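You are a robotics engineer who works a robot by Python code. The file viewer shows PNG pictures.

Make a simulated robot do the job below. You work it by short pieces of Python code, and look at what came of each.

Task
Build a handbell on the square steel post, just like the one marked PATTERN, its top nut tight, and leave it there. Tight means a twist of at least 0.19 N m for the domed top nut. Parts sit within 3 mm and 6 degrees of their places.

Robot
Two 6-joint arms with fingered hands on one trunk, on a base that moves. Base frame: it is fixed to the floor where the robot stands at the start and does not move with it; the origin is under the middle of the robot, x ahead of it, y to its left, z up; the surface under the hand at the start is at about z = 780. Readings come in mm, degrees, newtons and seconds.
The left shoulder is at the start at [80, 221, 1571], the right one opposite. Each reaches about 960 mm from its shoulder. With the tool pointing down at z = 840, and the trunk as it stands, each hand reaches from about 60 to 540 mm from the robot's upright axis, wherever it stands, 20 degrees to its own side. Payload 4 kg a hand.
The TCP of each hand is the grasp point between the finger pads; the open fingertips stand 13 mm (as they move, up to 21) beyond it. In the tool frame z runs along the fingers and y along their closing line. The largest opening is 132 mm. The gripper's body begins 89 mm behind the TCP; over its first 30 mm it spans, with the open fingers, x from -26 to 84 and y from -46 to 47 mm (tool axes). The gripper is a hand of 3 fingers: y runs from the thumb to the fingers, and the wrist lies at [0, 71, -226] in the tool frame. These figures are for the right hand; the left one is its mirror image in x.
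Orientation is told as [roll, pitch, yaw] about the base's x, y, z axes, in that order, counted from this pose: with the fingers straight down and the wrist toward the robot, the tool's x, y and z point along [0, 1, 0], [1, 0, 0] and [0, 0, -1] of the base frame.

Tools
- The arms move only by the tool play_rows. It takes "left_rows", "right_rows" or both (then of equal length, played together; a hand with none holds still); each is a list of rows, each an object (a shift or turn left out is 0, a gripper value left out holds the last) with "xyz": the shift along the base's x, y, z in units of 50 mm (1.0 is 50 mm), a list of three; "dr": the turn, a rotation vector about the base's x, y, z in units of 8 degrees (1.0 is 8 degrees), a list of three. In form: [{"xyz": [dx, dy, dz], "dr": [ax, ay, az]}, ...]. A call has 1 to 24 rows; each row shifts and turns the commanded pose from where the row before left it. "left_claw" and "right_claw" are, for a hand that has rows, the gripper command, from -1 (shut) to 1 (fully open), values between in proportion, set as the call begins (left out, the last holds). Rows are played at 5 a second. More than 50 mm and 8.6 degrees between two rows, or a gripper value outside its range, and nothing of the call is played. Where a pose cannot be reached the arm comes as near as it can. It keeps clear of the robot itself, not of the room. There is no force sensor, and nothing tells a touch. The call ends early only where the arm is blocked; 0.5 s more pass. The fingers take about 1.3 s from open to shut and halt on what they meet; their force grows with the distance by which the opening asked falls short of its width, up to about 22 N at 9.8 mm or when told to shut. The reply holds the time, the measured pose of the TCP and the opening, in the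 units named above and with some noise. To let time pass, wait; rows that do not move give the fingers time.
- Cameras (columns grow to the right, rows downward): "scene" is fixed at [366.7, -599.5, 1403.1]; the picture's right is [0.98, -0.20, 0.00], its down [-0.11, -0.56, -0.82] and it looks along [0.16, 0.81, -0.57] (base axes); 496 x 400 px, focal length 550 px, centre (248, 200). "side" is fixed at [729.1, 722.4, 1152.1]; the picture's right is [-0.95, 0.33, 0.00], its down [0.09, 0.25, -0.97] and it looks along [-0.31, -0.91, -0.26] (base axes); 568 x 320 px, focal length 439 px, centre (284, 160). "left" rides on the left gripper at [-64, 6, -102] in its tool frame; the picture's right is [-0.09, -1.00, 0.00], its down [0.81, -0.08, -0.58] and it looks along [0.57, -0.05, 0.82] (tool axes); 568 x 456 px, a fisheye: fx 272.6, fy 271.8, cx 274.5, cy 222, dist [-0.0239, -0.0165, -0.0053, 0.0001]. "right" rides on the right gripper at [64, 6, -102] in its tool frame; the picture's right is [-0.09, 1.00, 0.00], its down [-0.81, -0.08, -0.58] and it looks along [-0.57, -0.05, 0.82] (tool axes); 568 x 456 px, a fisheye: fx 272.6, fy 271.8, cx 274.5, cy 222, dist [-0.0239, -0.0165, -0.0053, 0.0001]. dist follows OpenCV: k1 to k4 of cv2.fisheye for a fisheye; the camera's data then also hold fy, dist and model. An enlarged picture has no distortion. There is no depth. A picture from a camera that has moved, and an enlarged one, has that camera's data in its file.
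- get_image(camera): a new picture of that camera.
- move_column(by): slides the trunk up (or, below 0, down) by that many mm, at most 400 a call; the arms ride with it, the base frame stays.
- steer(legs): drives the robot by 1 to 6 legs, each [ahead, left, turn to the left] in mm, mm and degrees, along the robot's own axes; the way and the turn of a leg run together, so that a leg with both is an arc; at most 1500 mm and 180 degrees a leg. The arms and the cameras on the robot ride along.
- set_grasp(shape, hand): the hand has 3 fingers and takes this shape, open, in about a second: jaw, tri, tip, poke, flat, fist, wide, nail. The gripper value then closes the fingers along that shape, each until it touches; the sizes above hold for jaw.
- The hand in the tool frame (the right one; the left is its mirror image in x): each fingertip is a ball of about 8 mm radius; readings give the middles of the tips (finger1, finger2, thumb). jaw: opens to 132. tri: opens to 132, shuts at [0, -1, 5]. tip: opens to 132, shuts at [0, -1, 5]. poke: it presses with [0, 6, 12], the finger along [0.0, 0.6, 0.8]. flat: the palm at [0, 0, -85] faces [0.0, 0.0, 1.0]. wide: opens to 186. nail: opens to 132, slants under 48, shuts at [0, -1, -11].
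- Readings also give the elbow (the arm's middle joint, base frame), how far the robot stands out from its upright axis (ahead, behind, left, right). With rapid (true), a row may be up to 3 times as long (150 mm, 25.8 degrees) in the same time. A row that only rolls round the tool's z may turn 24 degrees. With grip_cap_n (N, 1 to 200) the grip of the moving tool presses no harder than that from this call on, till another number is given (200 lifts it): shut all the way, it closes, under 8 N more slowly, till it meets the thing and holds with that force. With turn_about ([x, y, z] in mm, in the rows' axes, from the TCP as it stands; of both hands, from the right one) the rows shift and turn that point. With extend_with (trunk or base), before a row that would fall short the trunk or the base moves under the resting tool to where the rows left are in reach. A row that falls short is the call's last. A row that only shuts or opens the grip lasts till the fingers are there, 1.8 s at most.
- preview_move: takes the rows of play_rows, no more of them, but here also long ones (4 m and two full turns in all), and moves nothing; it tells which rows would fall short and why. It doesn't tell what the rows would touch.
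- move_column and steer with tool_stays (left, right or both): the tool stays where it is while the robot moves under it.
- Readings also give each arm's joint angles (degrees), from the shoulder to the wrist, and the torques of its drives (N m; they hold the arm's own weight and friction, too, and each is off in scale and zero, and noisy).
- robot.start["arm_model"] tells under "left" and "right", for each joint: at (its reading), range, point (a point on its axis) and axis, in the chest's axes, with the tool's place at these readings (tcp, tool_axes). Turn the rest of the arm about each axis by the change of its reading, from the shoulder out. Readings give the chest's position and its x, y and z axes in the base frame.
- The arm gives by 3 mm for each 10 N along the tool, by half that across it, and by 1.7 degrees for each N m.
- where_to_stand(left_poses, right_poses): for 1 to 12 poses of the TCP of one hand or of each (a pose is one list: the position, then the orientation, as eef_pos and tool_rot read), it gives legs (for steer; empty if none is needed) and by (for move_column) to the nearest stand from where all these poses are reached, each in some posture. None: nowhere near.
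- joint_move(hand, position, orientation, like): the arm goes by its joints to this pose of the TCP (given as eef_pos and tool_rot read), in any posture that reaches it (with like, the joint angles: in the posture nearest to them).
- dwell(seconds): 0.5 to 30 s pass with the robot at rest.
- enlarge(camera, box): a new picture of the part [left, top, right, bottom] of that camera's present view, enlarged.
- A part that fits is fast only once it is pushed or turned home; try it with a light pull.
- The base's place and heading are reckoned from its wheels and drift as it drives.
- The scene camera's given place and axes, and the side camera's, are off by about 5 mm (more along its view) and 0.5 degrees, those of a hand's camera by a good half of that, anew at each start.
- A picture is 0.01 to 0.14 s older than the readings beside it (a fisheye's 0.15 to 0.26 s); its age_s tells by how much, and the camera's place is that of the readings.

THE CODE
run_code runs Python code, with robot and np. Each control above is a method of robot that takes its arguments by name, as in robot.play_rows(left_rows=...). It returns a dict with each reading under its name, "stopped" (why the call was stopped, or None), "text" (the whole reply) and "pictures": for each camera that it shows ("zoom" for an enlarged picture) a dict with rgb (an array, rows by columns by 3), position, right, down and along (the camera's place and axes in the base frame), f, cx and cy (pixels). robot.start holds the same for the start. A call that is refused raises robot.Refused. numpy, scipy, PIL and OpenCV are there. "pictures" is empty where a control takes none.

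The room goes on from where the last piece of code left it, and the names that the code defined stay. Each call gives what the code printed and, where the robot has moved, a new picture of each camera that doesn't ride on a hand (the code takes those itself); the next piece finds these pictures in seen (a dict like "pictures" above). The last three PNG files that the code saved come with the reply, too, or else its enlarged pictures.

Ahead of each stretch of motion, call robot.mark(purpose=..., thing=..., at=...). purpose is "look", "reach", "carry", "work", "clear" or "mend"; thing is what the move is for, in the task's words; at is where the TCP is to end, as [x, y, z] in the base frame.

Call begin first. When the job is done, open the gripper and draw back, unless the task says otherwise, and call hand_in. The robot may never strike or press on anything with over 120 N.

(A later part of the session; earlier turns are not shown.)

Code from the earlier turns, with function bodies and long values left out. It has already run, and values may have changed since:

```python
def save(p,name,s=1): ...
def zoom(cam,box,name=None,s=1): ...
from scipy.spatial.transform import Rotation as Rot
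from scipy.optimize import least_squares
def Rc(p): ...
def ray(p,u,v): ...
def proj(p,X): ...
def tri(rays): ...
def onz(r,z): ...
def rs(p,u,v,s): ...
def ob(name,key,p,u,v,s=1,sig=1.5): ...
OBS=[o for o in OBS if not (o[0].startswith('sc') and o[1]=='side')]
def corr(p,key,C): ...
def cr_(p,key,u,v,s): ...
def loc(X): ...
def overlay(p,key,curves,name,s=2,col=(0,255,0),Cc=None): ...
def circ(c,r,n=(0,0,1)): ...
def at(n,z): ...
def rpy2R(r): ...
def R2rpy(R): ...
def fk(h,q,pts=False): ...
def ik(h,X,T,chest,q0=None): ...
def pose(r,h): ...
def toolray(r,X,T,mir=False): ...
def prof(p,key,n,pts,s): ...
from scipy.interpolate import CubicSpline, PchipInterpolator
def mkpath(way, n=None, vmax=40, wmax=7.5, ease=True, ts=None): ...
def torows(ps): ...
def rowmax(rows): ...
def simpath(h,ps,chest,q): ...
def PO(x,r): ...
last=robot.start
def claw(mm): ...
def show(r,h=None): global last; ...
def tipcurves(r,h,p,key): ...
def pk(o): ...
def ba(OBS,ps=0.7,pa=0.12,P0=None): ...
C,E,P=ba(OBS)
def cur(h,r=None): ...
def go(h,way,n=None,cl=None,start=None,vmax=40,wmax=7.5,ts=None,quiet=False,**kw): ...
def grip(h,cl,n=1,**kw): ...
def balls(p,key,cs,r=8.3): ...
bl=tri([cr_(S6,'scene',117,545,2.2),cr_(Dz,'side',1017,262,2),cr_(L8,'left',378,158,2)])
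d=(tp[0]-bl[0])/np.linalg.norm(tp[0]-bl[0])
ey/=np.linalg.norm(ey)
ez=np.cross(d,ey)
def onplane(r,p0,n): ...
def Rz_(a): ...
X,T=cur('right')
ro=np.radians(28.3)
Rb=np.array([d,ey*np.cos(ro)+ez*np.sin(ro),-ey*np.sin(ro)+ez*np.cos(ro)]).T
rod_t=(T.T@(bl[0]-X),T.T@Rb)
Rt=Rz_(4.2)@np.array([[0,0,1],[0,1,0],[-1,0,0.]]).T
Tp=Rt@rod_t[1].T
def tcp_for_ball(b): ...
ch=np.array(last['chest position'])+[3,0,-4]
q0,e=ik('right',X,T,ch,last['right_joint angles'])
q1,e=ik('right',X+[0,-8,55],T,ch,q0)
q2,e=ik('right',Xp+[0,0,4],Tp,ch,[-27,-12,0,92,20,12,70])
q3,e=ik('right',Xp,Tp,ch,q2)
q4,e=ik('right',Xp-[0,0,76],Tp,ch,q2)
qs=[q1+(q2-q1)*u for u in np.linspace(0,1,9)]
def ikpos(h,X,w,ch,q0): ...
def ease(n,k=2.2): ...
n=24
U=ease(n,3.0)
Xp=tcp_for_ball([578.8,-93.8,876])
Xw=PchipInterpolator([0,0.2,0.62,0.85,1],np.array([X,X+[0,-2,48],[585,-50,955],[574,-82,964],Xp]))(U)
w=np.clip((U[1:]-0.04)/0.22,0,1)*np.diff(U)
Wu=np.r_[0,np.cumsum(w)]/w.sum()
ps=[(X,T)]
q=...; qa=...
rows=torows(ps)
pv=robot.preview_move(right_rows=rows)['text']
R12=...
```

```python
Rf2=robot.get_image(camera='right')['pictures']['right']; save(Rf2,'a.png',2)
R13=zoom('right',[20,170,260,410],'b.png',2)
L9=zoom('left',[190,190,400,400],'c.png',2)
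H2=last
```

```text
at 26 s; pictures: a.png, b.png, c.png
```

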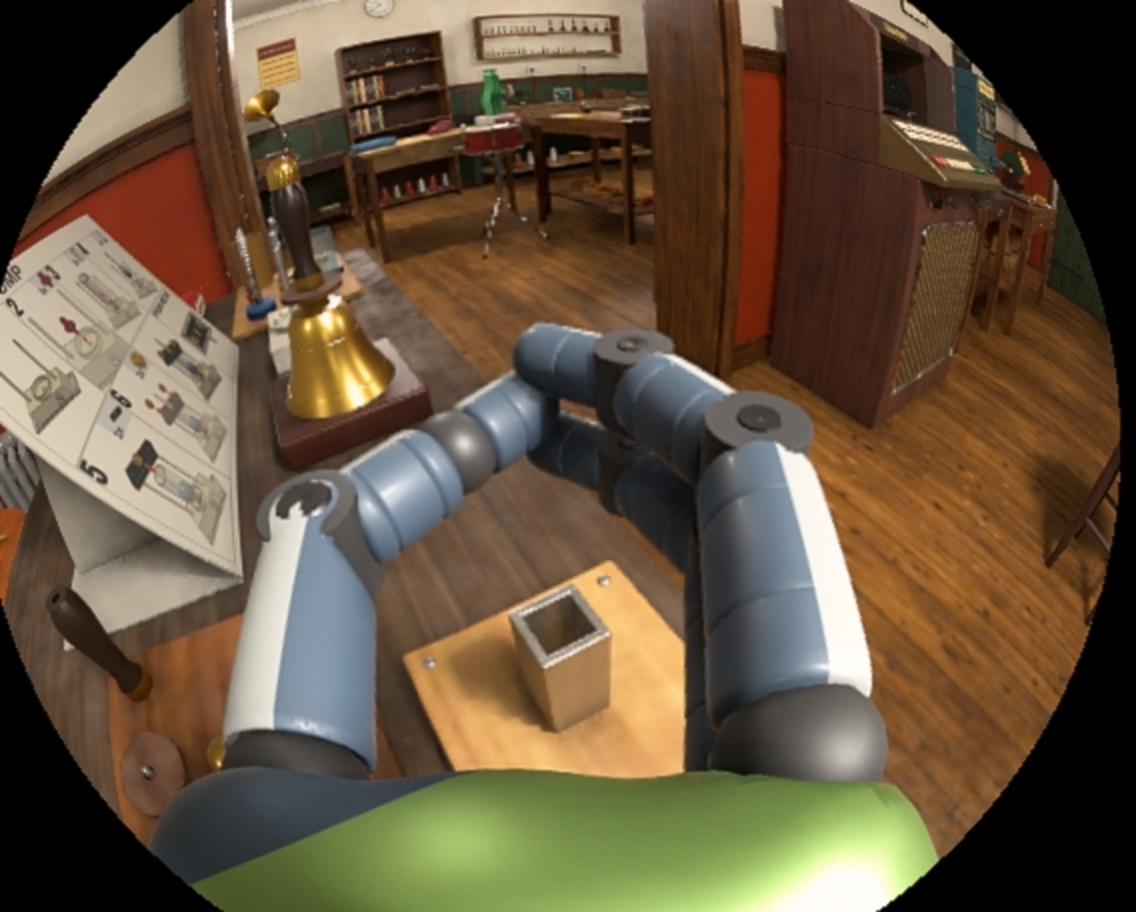

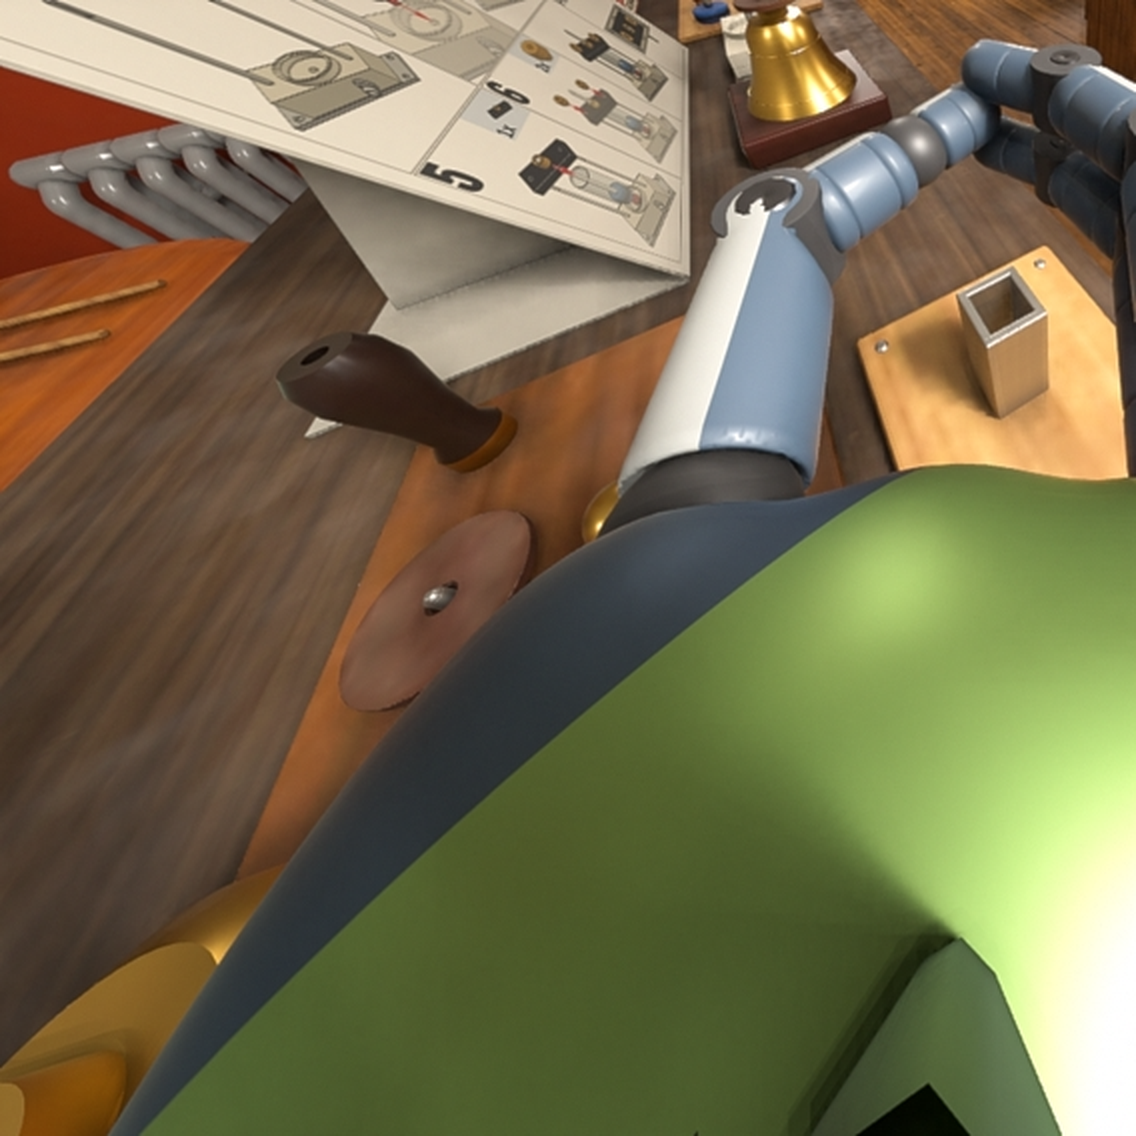

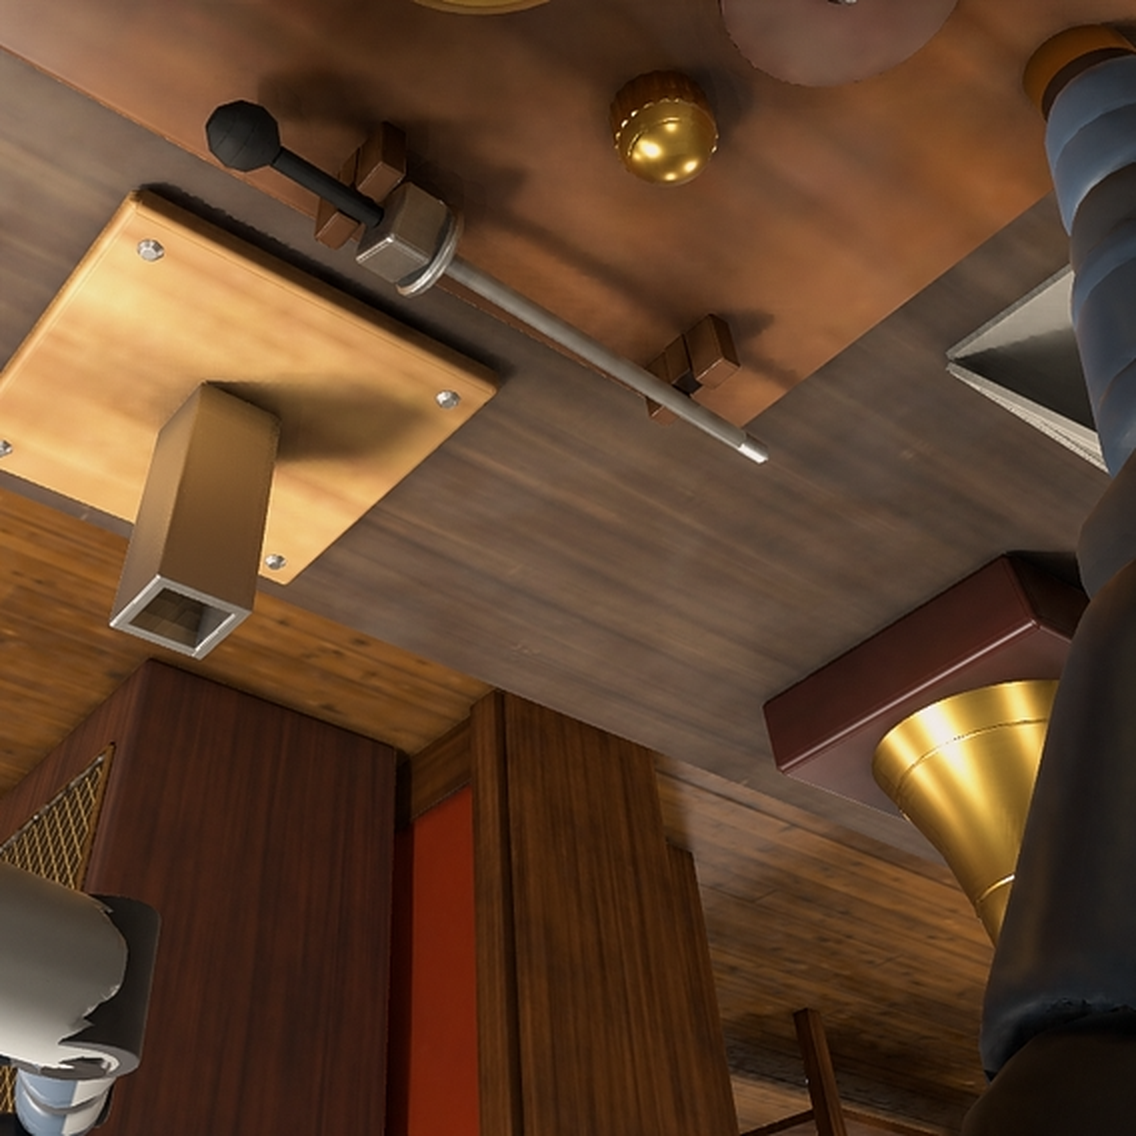

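```python
for n,u,v,sg in [('pc0',470,1050,3),('pc1',353,848,3),('pc2',568,739,3),('pc3',697,920,3),('sc1',74,1038,2),('sc2',667,730,2)]: ob(n,'right',R12,u,v,2,sg)
for n,u,v,sg in [('handle',315,357,2),('disc',440,598,2)]: ob(n,'right',R13,u,v,2,sg)
C0,P0=C,P
C,E,P=ba(OBS)
for k in C: print(k,C[k])
for k in E: print(k[0],np.array(k[1:]),E[k])
for n in P: print(n,P[n],P[n]-P0[n])
a=zoom('right',[105,65,245,245],'a.png',2)
```

```text
rms 0.41165993691587277 max 1.2601497118485894
scene [ 1.96 -4.47  4.53 -0.36 -0.17 -0.09]
side [ 3.28  0.53  0.51 -0.38  0.1   0.06]
left [-2.76 -0.51  3.76 -0.09 -0.21  0.29]
right [ 3.76  1.   -3.59  0.38 -0.03  0.11]
left [ 452.7  168.5 1165.9] [ 0.74 -0.19  0.39 -0.07 -0.08 -0.04]
left [ 453.   169.1 1035.6] [-0.38  0.3  -0.27  0.05 -0.01  0.01]
left [ 683.9  157.4 1145.5] [-0.51 -0.14  0.09  0.01  0.06  0.09]
right [ 479.3  -56.  1027.4] [ 0.26  0.13 -0.55 -0.01 -0.   -0.05]
right [ 674.7  -79.5 1153.4] [-0.18  0.08 -0.07  0.03  0.04  0.05]
right [677.5  18.6 952.4] [-0.15 -0.49 -0.08 -0.02  0.02  0.03]
right [ 679.7   19.1 1081.5] [ 0.27  0.34  0.51  0.06 -0.06 -0.02]
ball [531.43  14.51 805.36] [ 0.6  -0.32  1.83]
bell [500.62 118.48 877.85] [ 0.43 -0.48  1.56]
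disc [594.67 135.83 805.74] [ 0.26 -0.32  1.62]
handle [668.65 156.64 876.56] [ 0.16 -0.12  1.36]
nut [597.82  78.71 800.09] [ 0.38 -0.26  1.67]
pc0 [564.62 -80.64 856.04] [ 0.75 -0.19  1.93]
pc1 [592.65 -78.62 856.01] [0.78 0.06 1.94]
pc2 [ 594.67 -106.89  856.11] [0.8  0.02 1.95]
pc3 [ 566.7  -109.08  856.07] [0.91 0.09 1.99]
peg [594.56 135.79 811.54] [ 0.27 -0.33  1.58]
sc0 [523.46 -45.86 789.77] [ 0.74 -0.25  1.94]
sc1 [627.48 -37.86 789.57] [ 0.57 -0.11  1.89]
sc2 [ 635.49 -141.42  789.67] [0.68 0.1  1.9 ]
sc3 [ 531.74 -149.52  789.58] [ 0.93 -0.02  2.12]
thr [701.92  27.39 805.47] [ 0.34 -0.03  1.68]
tip [712.83  28.02 805.34] [0.33 0.01 1.68]
at 26 s; pictures: a.png
```

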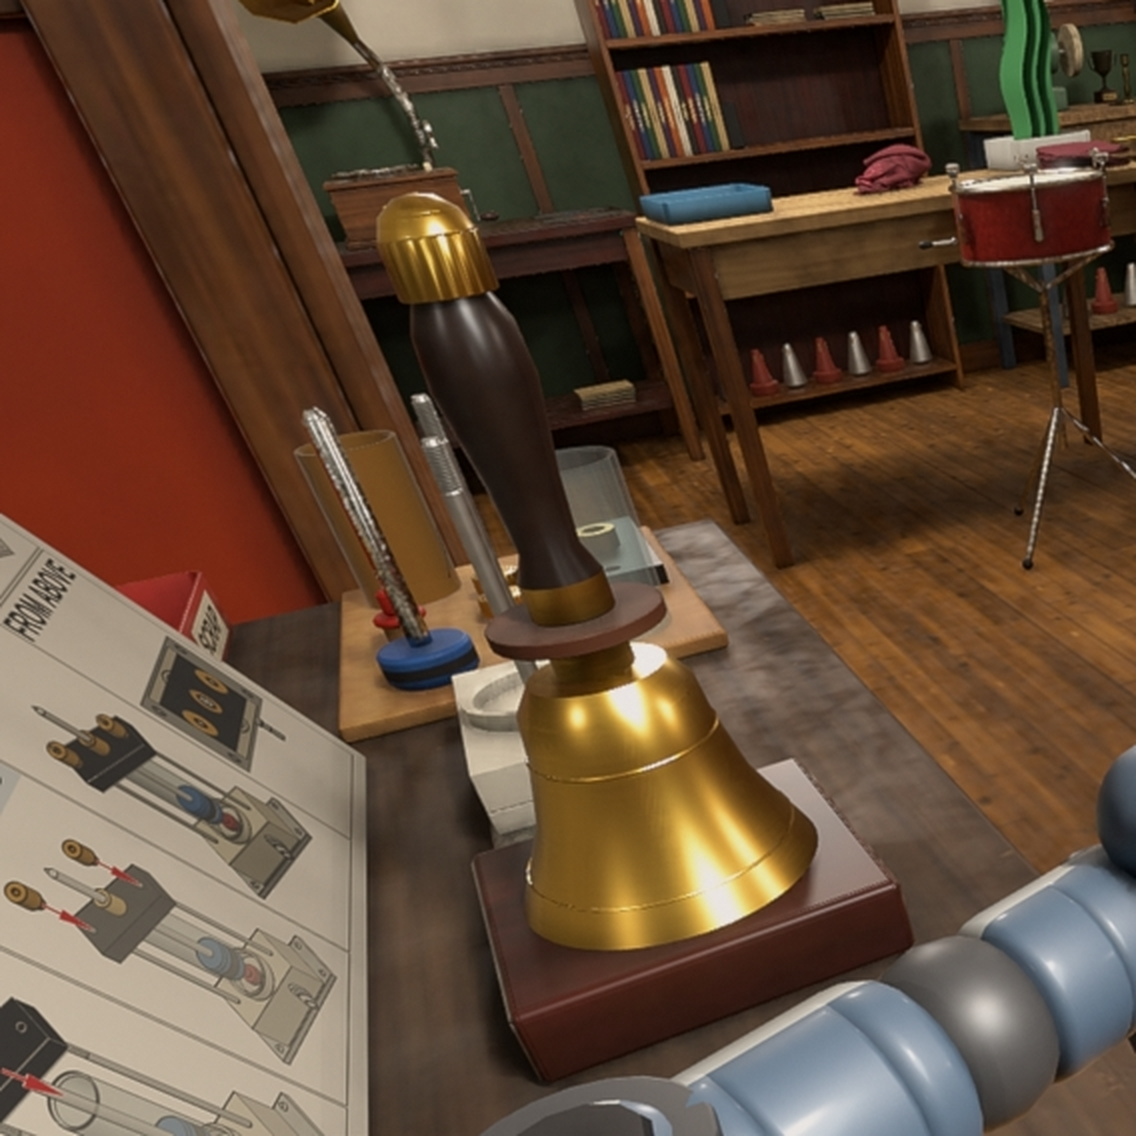

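```python
D8=zoom('side',[160,215,280,275],'a.png',2)
S8=zoom('scene',[248,250,378,320],'b.png',2.2)
L10=zoom('left',[200,200,350,300],'c.png',2)
```

```text
at 26 s; pictures: a.png, b.png, c.png
```

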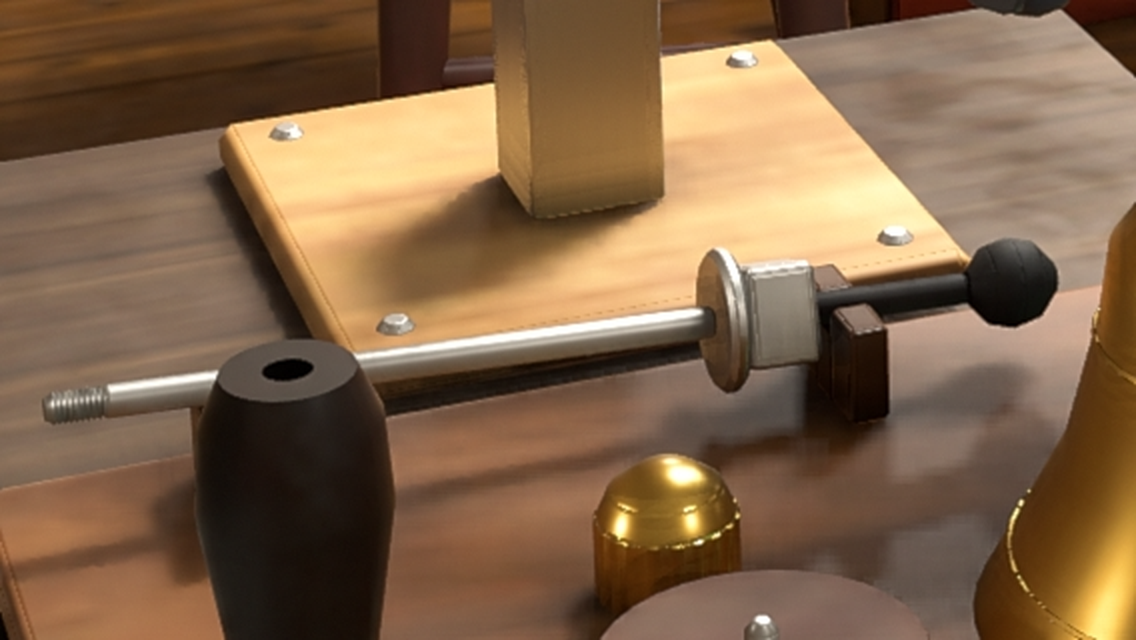

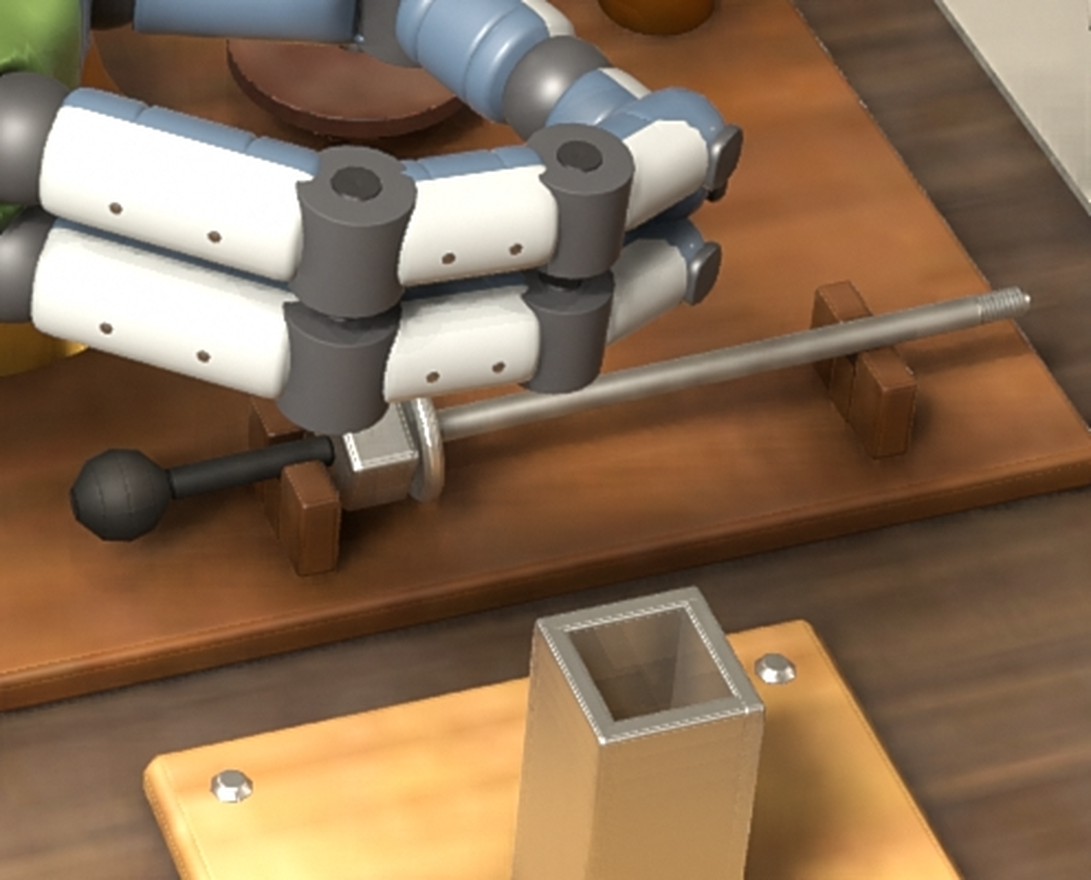

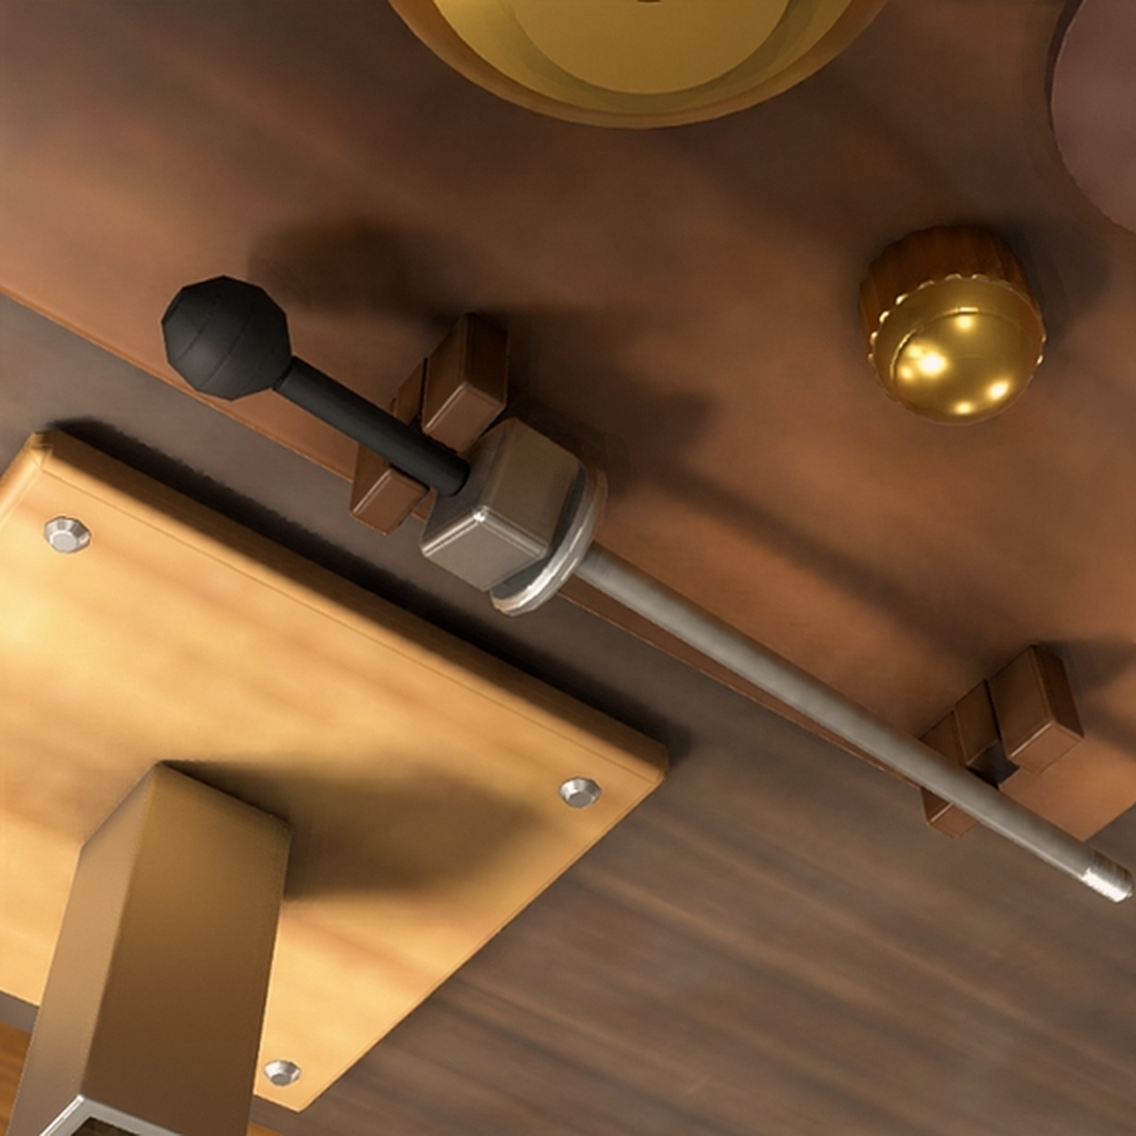

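```python
bl=tri([cr_(S8,'scene',121,495,2.2),cr_(D8,'side',1013,282,2),cr_(L10,'left',227,338,2)]); tp=tri([cr_(S8,'scene',1030,299,2.2),cr_(D8,'side',42,408,2)])
print(bl,tp,np.linalg.norm(tp[0]-bl[0]))
d=(tp[0]-bl[0])/np.linalg.norm(tp[0]-bl[0]); rp,ry=np.degrees(np.arcsin(d[2])),np.degrees(np.arctan2(d[1],d[0])); print(d,rp,ry)
G=bl[0]+82*d; print(G)
Tg=Rz_(ry)@Rot.from_euler('y',-rp,degrees=True).as_matrix()@rpy2R([0,0,-90])
def wristpath(h,start,Xway,tw,Tend,qend_guess,n,lag=(0,0)):
    X,T=start; ch=np.array(last['chest position'])+[3,0,-4]
    q0,_=ik(h,X,T,ch,last[h+'_joint angles']); q1,e=ik(h,Xway[-1],Tend,ch,qend_guess); assert e<1,e
    U=ease(n,3.0); Xw=PchipInterpolator(tw,np.array([X]+list(Xway)))(U)
    um=(U[1:]+U[:-1])/2; w=np.diff(U)*np.clip(um/max(lag[0],1e-6),0,1)*np.clip((1-um)/max(lag[1],1e-6),0,1); Wu=np.r_[0,np.cumsum(w)]/w.sum()
    ps=[(X,T)]; q=q0
    for wu,x_ in list(zip(Wu,Xw))[1:]:
        q=ikpos(h,x_,q0[4:]+(q1[4:]-q0[4:])*wu,ch,q); ps.append((x_,Rot.from_matrix(fk(h,q)[1]).as_matrix()))
    ps[-1]=(np.array(Xway[-1],float),Tend); return ps
robot.mark(purpose='mend',thing='clapper rod',at=[float(G[0]),float(G[1]),float(G[2]+25)])
r=robot.set_grasp(shape='nail',hand='right'); show(r,'right')
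ps=wristpath('right',cur('right'),[[585,-40,935],G+[0,0,28]],[0,0.5,1],Tg,[-18,26,0,58,39,-73,97],18)
for x_,T_ in ps[::2]: print(x_.round(0),R2rpy(T_).round(0))
rows=torows(ps); print(rowmax(rows)); pv=robot.preview_move(right_rows=rows)['text']; print(pv)
if 'every row' in pv and rowmax(rows)[1]<8.5:
    r=robot.play_rows(right_rows=rows,right_claw=claw(16)); show(r,'right')
    Rz=zoom('right',[190,150,370,330],'a.png',2); Lz=zoom('left',[235,245,345,355],'b.png',2); Dz=zoom('side',[185,205,265,260],'c.png',2)
```

```text
(array([516.6 ,  14.25, 804.14]), array([0.23, 0.54, 0.37])) (array([698.1 ,  23.84, 811.73]), array([0.18, 0.18])) 181.9078690203653
[1.   0.05 0.04] 2.3927750473244855 3.0239479712350152
[598.42  18.57 807.56]
t 26.9 stopped None chest [1.7, 0.2, 1441.6] base [1.6, 1.1, -0.1]
right [571.0, -92.0, 958.7] [87.2, -0.4, -113.8] gap 131.7 [[12.2, 68.6, 7.5], [-12.4, 66.7, 7.8], [0.6, -71.5, 6.4]] 
   q [-31.5, -10.5, 0.0, 90.8, 64.9, 16.9, 28.1] tau [-0.43, 8.24, 0.12, 6.14, -0.42, 0.5, -0.01]
[572. -91. 959.] [  87.   -0. -114.]
[573. -86. 958.] [  85.    1. -111.]
[576. -74. 955.] [  79.    5. -105.]
[580. -61. 948.] [ 72.   7. -99.]
[583. -47. 940.] [ 64.   9. -95.]
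[587. -32. 928.] [ 55.  10. -92.]
[590. -18. 908.] [ 43.  10. -90.]
[594.  -2. 880.] [ 30.   8. -89.]
[597.  13. 849.] [ 12.   3. -88.]
[598.  19. 836.] [  2.   0. -87.]
(np.float64(18.10773346324918), np.float64(9.163433357683282), 18)
every row is in reach
right fingertips at the last pose, as now bent (base frame): [[616.0, -49.0, 829.0], [592.0, -48.0, 827.0], [596.0, 90.0, 829.0]]
at 27 s; pictures: scene, side
```

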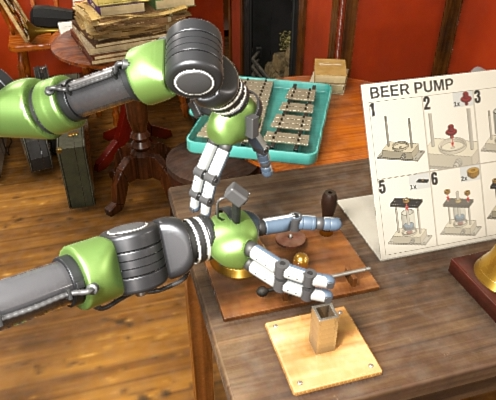

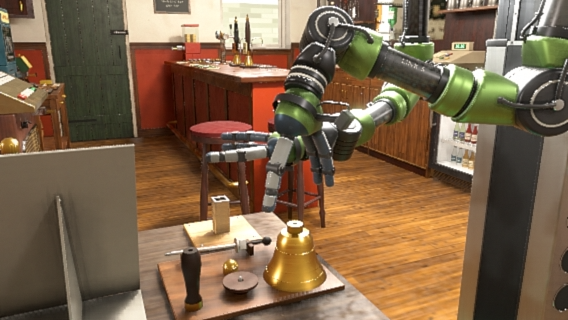

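```python
ps=wristpath('right',cur('right'),[[585,-40,935],G+[0,0,22]],[0,0.5,1],Tg,[-18,26,0,58,39,-73,97],21)
rows=torows(ps); print(rowmax(rows)); assert rowmax(rows)[1]<8.5
r=robot.play_rows(right_rows=rows,right_claw=claw(16)); show(r,'right')
Rz=zoom('right',[190,150,370,330],'a.png',2); Lz=zoom('left',[235,245,345,355],'b.png',2); Dz=zoom('side',[185,205,265,260],'c.png',2)
```

```text
(np.float64(16.270444061890426), np.float64(8.136963619606059), 21)
t 31.7 stopped None chest [2.8, 0.1, 1441.9] base [1.6, 1.1, -0.1]
right [599.1, 19.4, 829.9] [2.6, -0.2, -86.6] gap 15.9 [[11.9, 16.1, -10.7], [-11.9, 16.5, -11.0], [0.0, -17.4, -12.0]] 
   q [-18.4, 26.2, 0.0, 59.2, 39.1, -74.9, 97.0] tau [0.11, 25.08, 0.12, 5.64, 0.68, -0.1, 0.03]
at 32 s; pictures: scene, side, a.png, b.png, c.png
```

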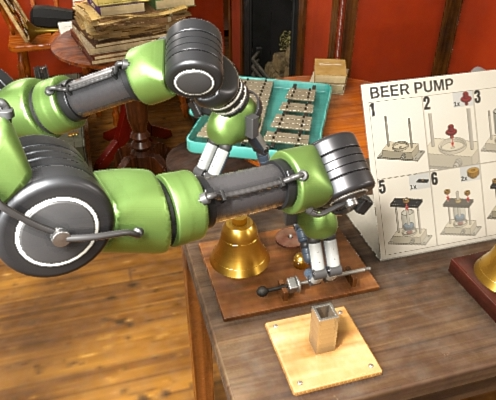

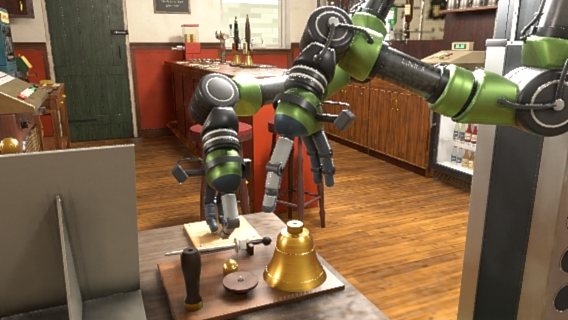

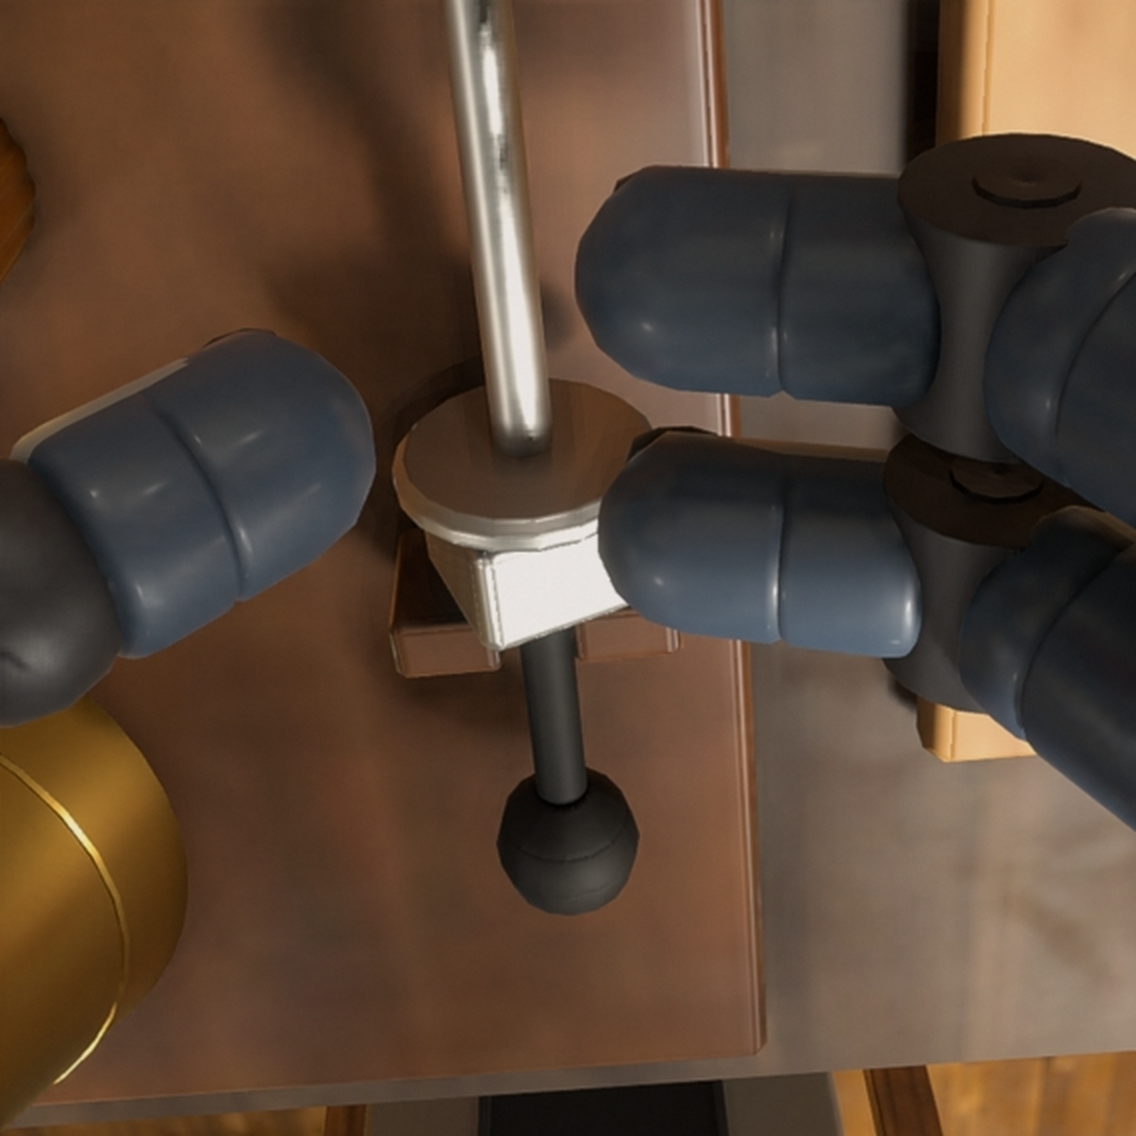

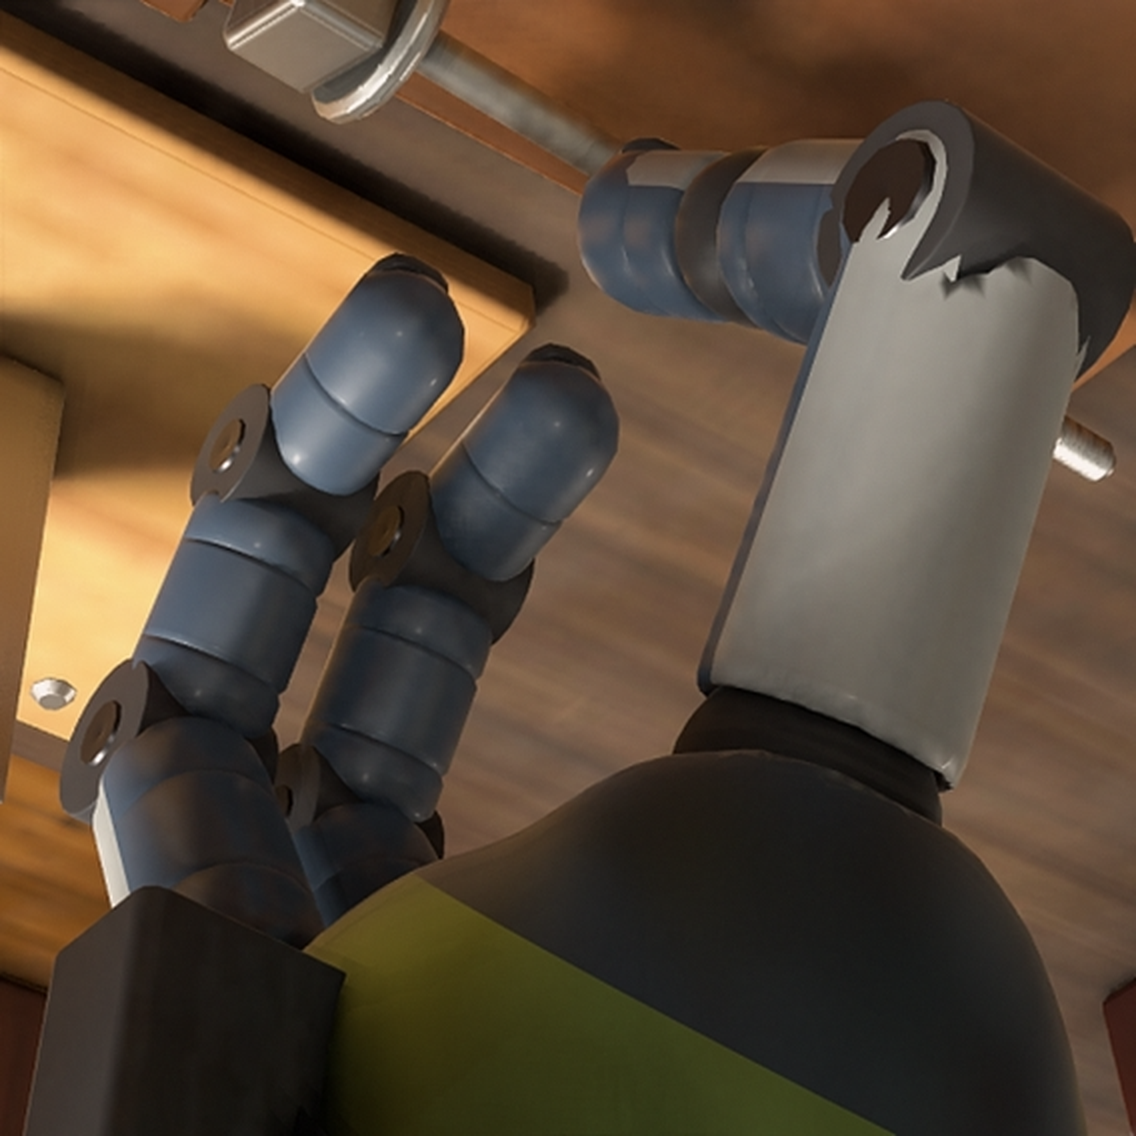

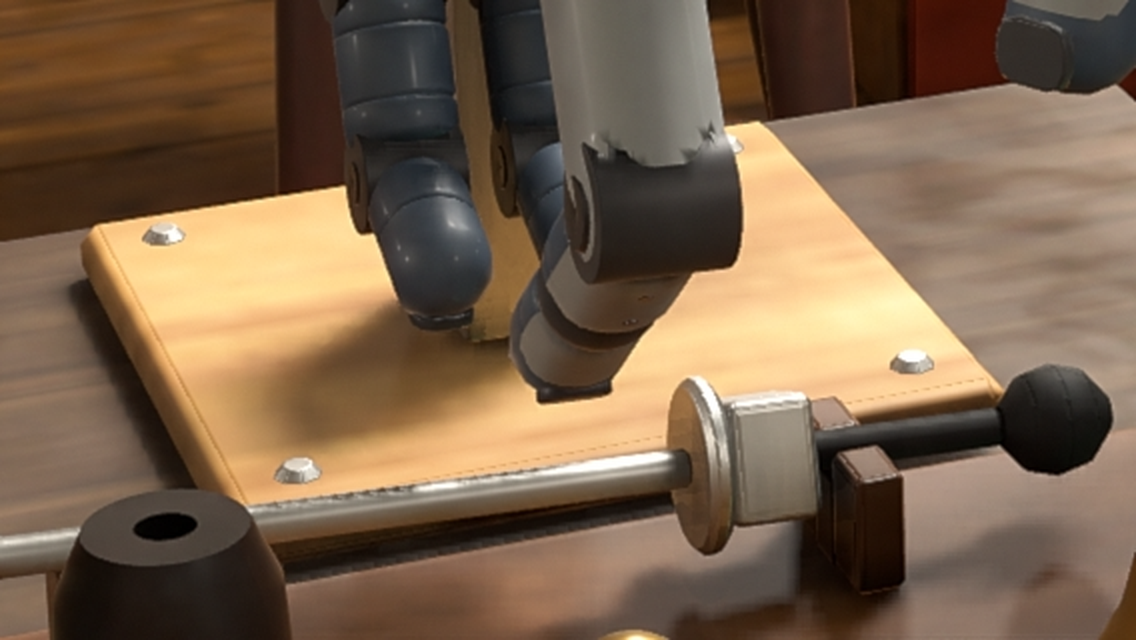

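```python
Rz=zoom('right',[235,170,315,260],'a.png',2); Lz=zoom('left',[262,255,312,305],'b.png',2); Sz=zoom('scene',[296,255,346,295],'c.png',2)
```

```text
at 32 s; pictures: a.png, b.png, c.png
```

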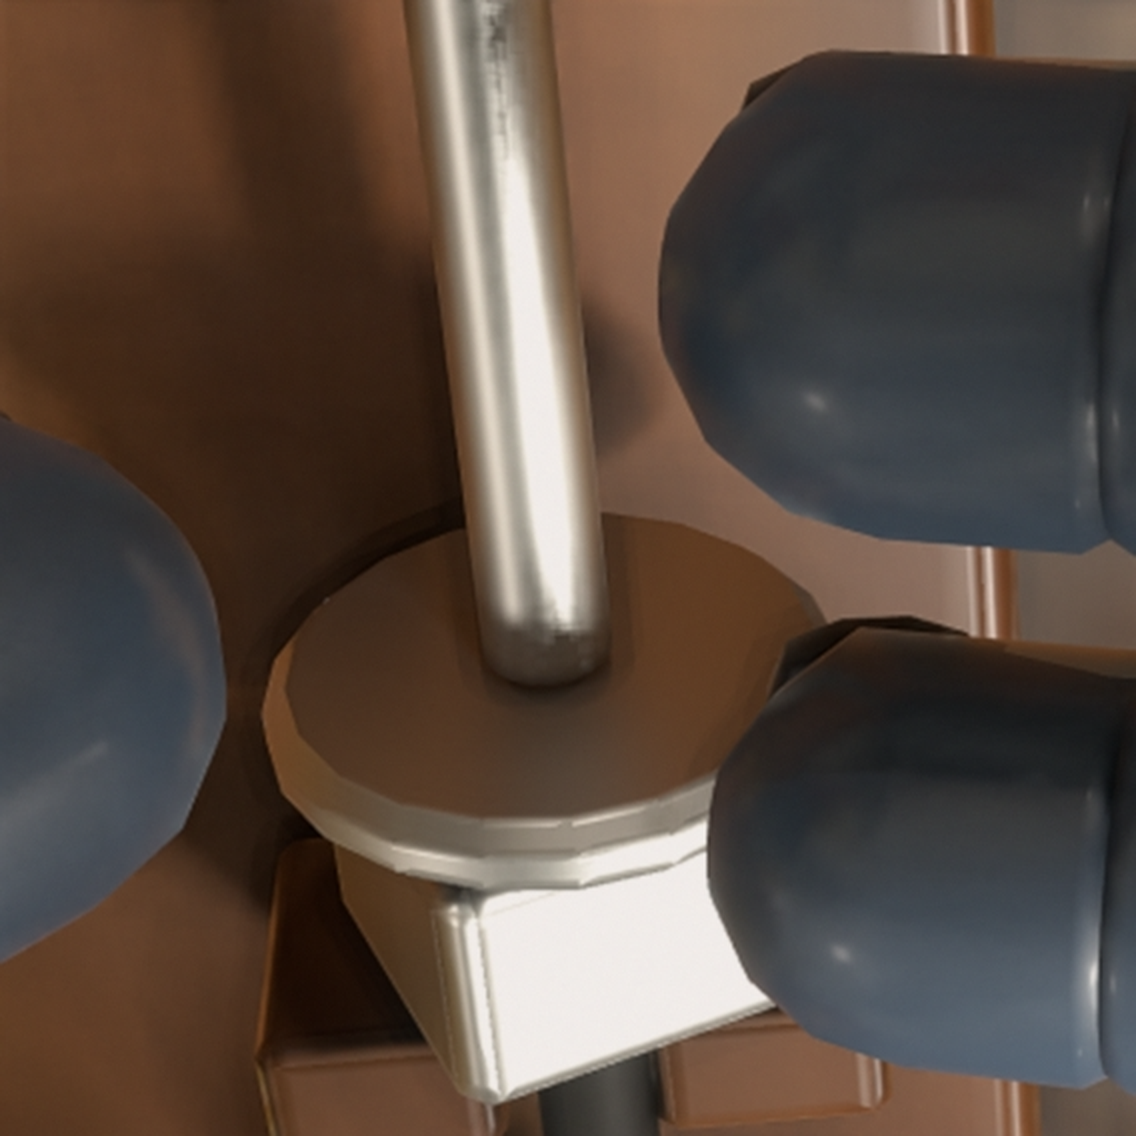

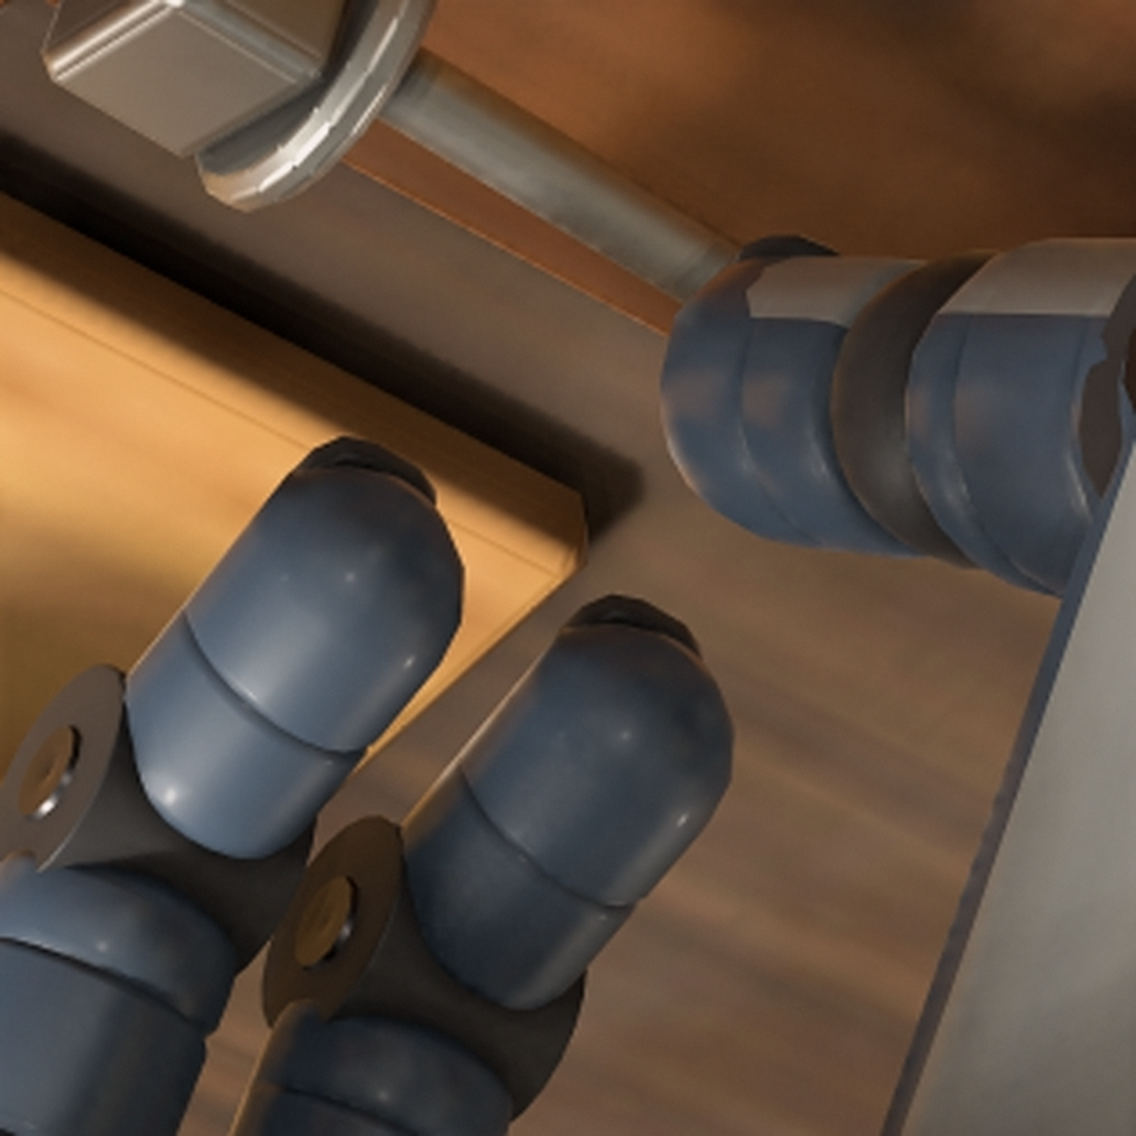

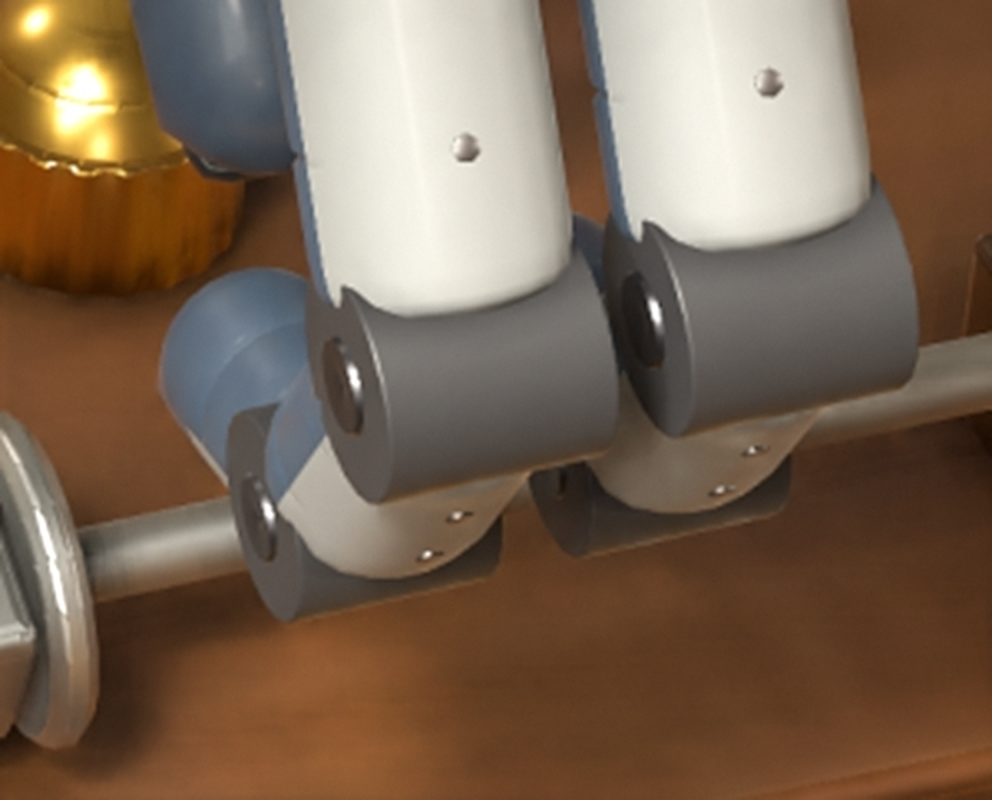

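```python
X,T=cur('right'); print(X)
Lprev=zoom('left',[235,245,345,355]); Rprev=zoom('right',[190,150,370,330])
f1=tri([cr_(Lz,'left',620,735,2),cr_(Rz,'right',910,298,2),cr_(Dz,'side',439,262,2)])
f2=tri([cr_(Lz,'left',350,578,2),cr_(Rz,'right',935,858,2),cr_(Sz,'scene',258,365,2)])
th=tri([cr_(Lz,'left',790,398,2),cr_(Rprev,'right',255,455,2),cr_(Dz,'side',568,335,2)])
n1=tri([cr_(Lz,'left',655,612,2),cr_(Dz,'side',441,321,2)])
n1b=tri([cr_(Lz,'left',694,640,2),cr_(Dz,'side',414,322,2),cr_(Rz,'right',750,88,2)])
for f in (f1,f2,th,n1,n1b): print(f,T.T@(f[0]-X))
ballw=tri([cr_(Rprev,'right',568,842,2),cr_(S8,'scene',121,495,2.2),cr_(D8,'side',1013,282,2)]); print(ballw)
print(T.T@(G-X),T.T@d)
cs_=[f1[0],f2[0],th[0]]
overlay(Rprev,'right',balls(Rprev,'right',cs_,8)+[[bl[0],tp[0]]],'a.png',1.7); overlay(Lz,'left',balls(Lz,'left',cs_,8)+[[bl[0],tp[0]]],'b.png',1.7); overlay(Dz,'side',balls(Dz,'side',cs_,8)+[[bl[0],tp[0]]],'c.png',2)
```

```text
[599.28  20.   829.89]
(array([610.35,   5.29, 840.33]), array([0.22, 0.29, 0.28])) [10.63 15.38 -9.91]
(array([587.06,   3.72, 839.1 ]), array([0.72, 0.41, 0.51])) [-12.74  15.56  -9.74]
(array([596.82,  37.04, 840.61]), array([0.93, 0.64, 0.87])) [ -0.95 -17.11 -10.83]
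(array([610.98,   8.97, 831.95]), array([0.12, 0.12])) [11.11 11.72 -1.51]
(array([614.57,   9.63, 832.77]), array([0.46, 0.64, 0.47])) [14.76 11.27 -2.17]
(array([516.13,  14.46, 804.53]), array([0.97, 0.84, 0.38]))
[-1.96  1.3  22.27] [1.   0.01 0.  ]
at 32 s; pictures: a.png, b.png, c.png
```

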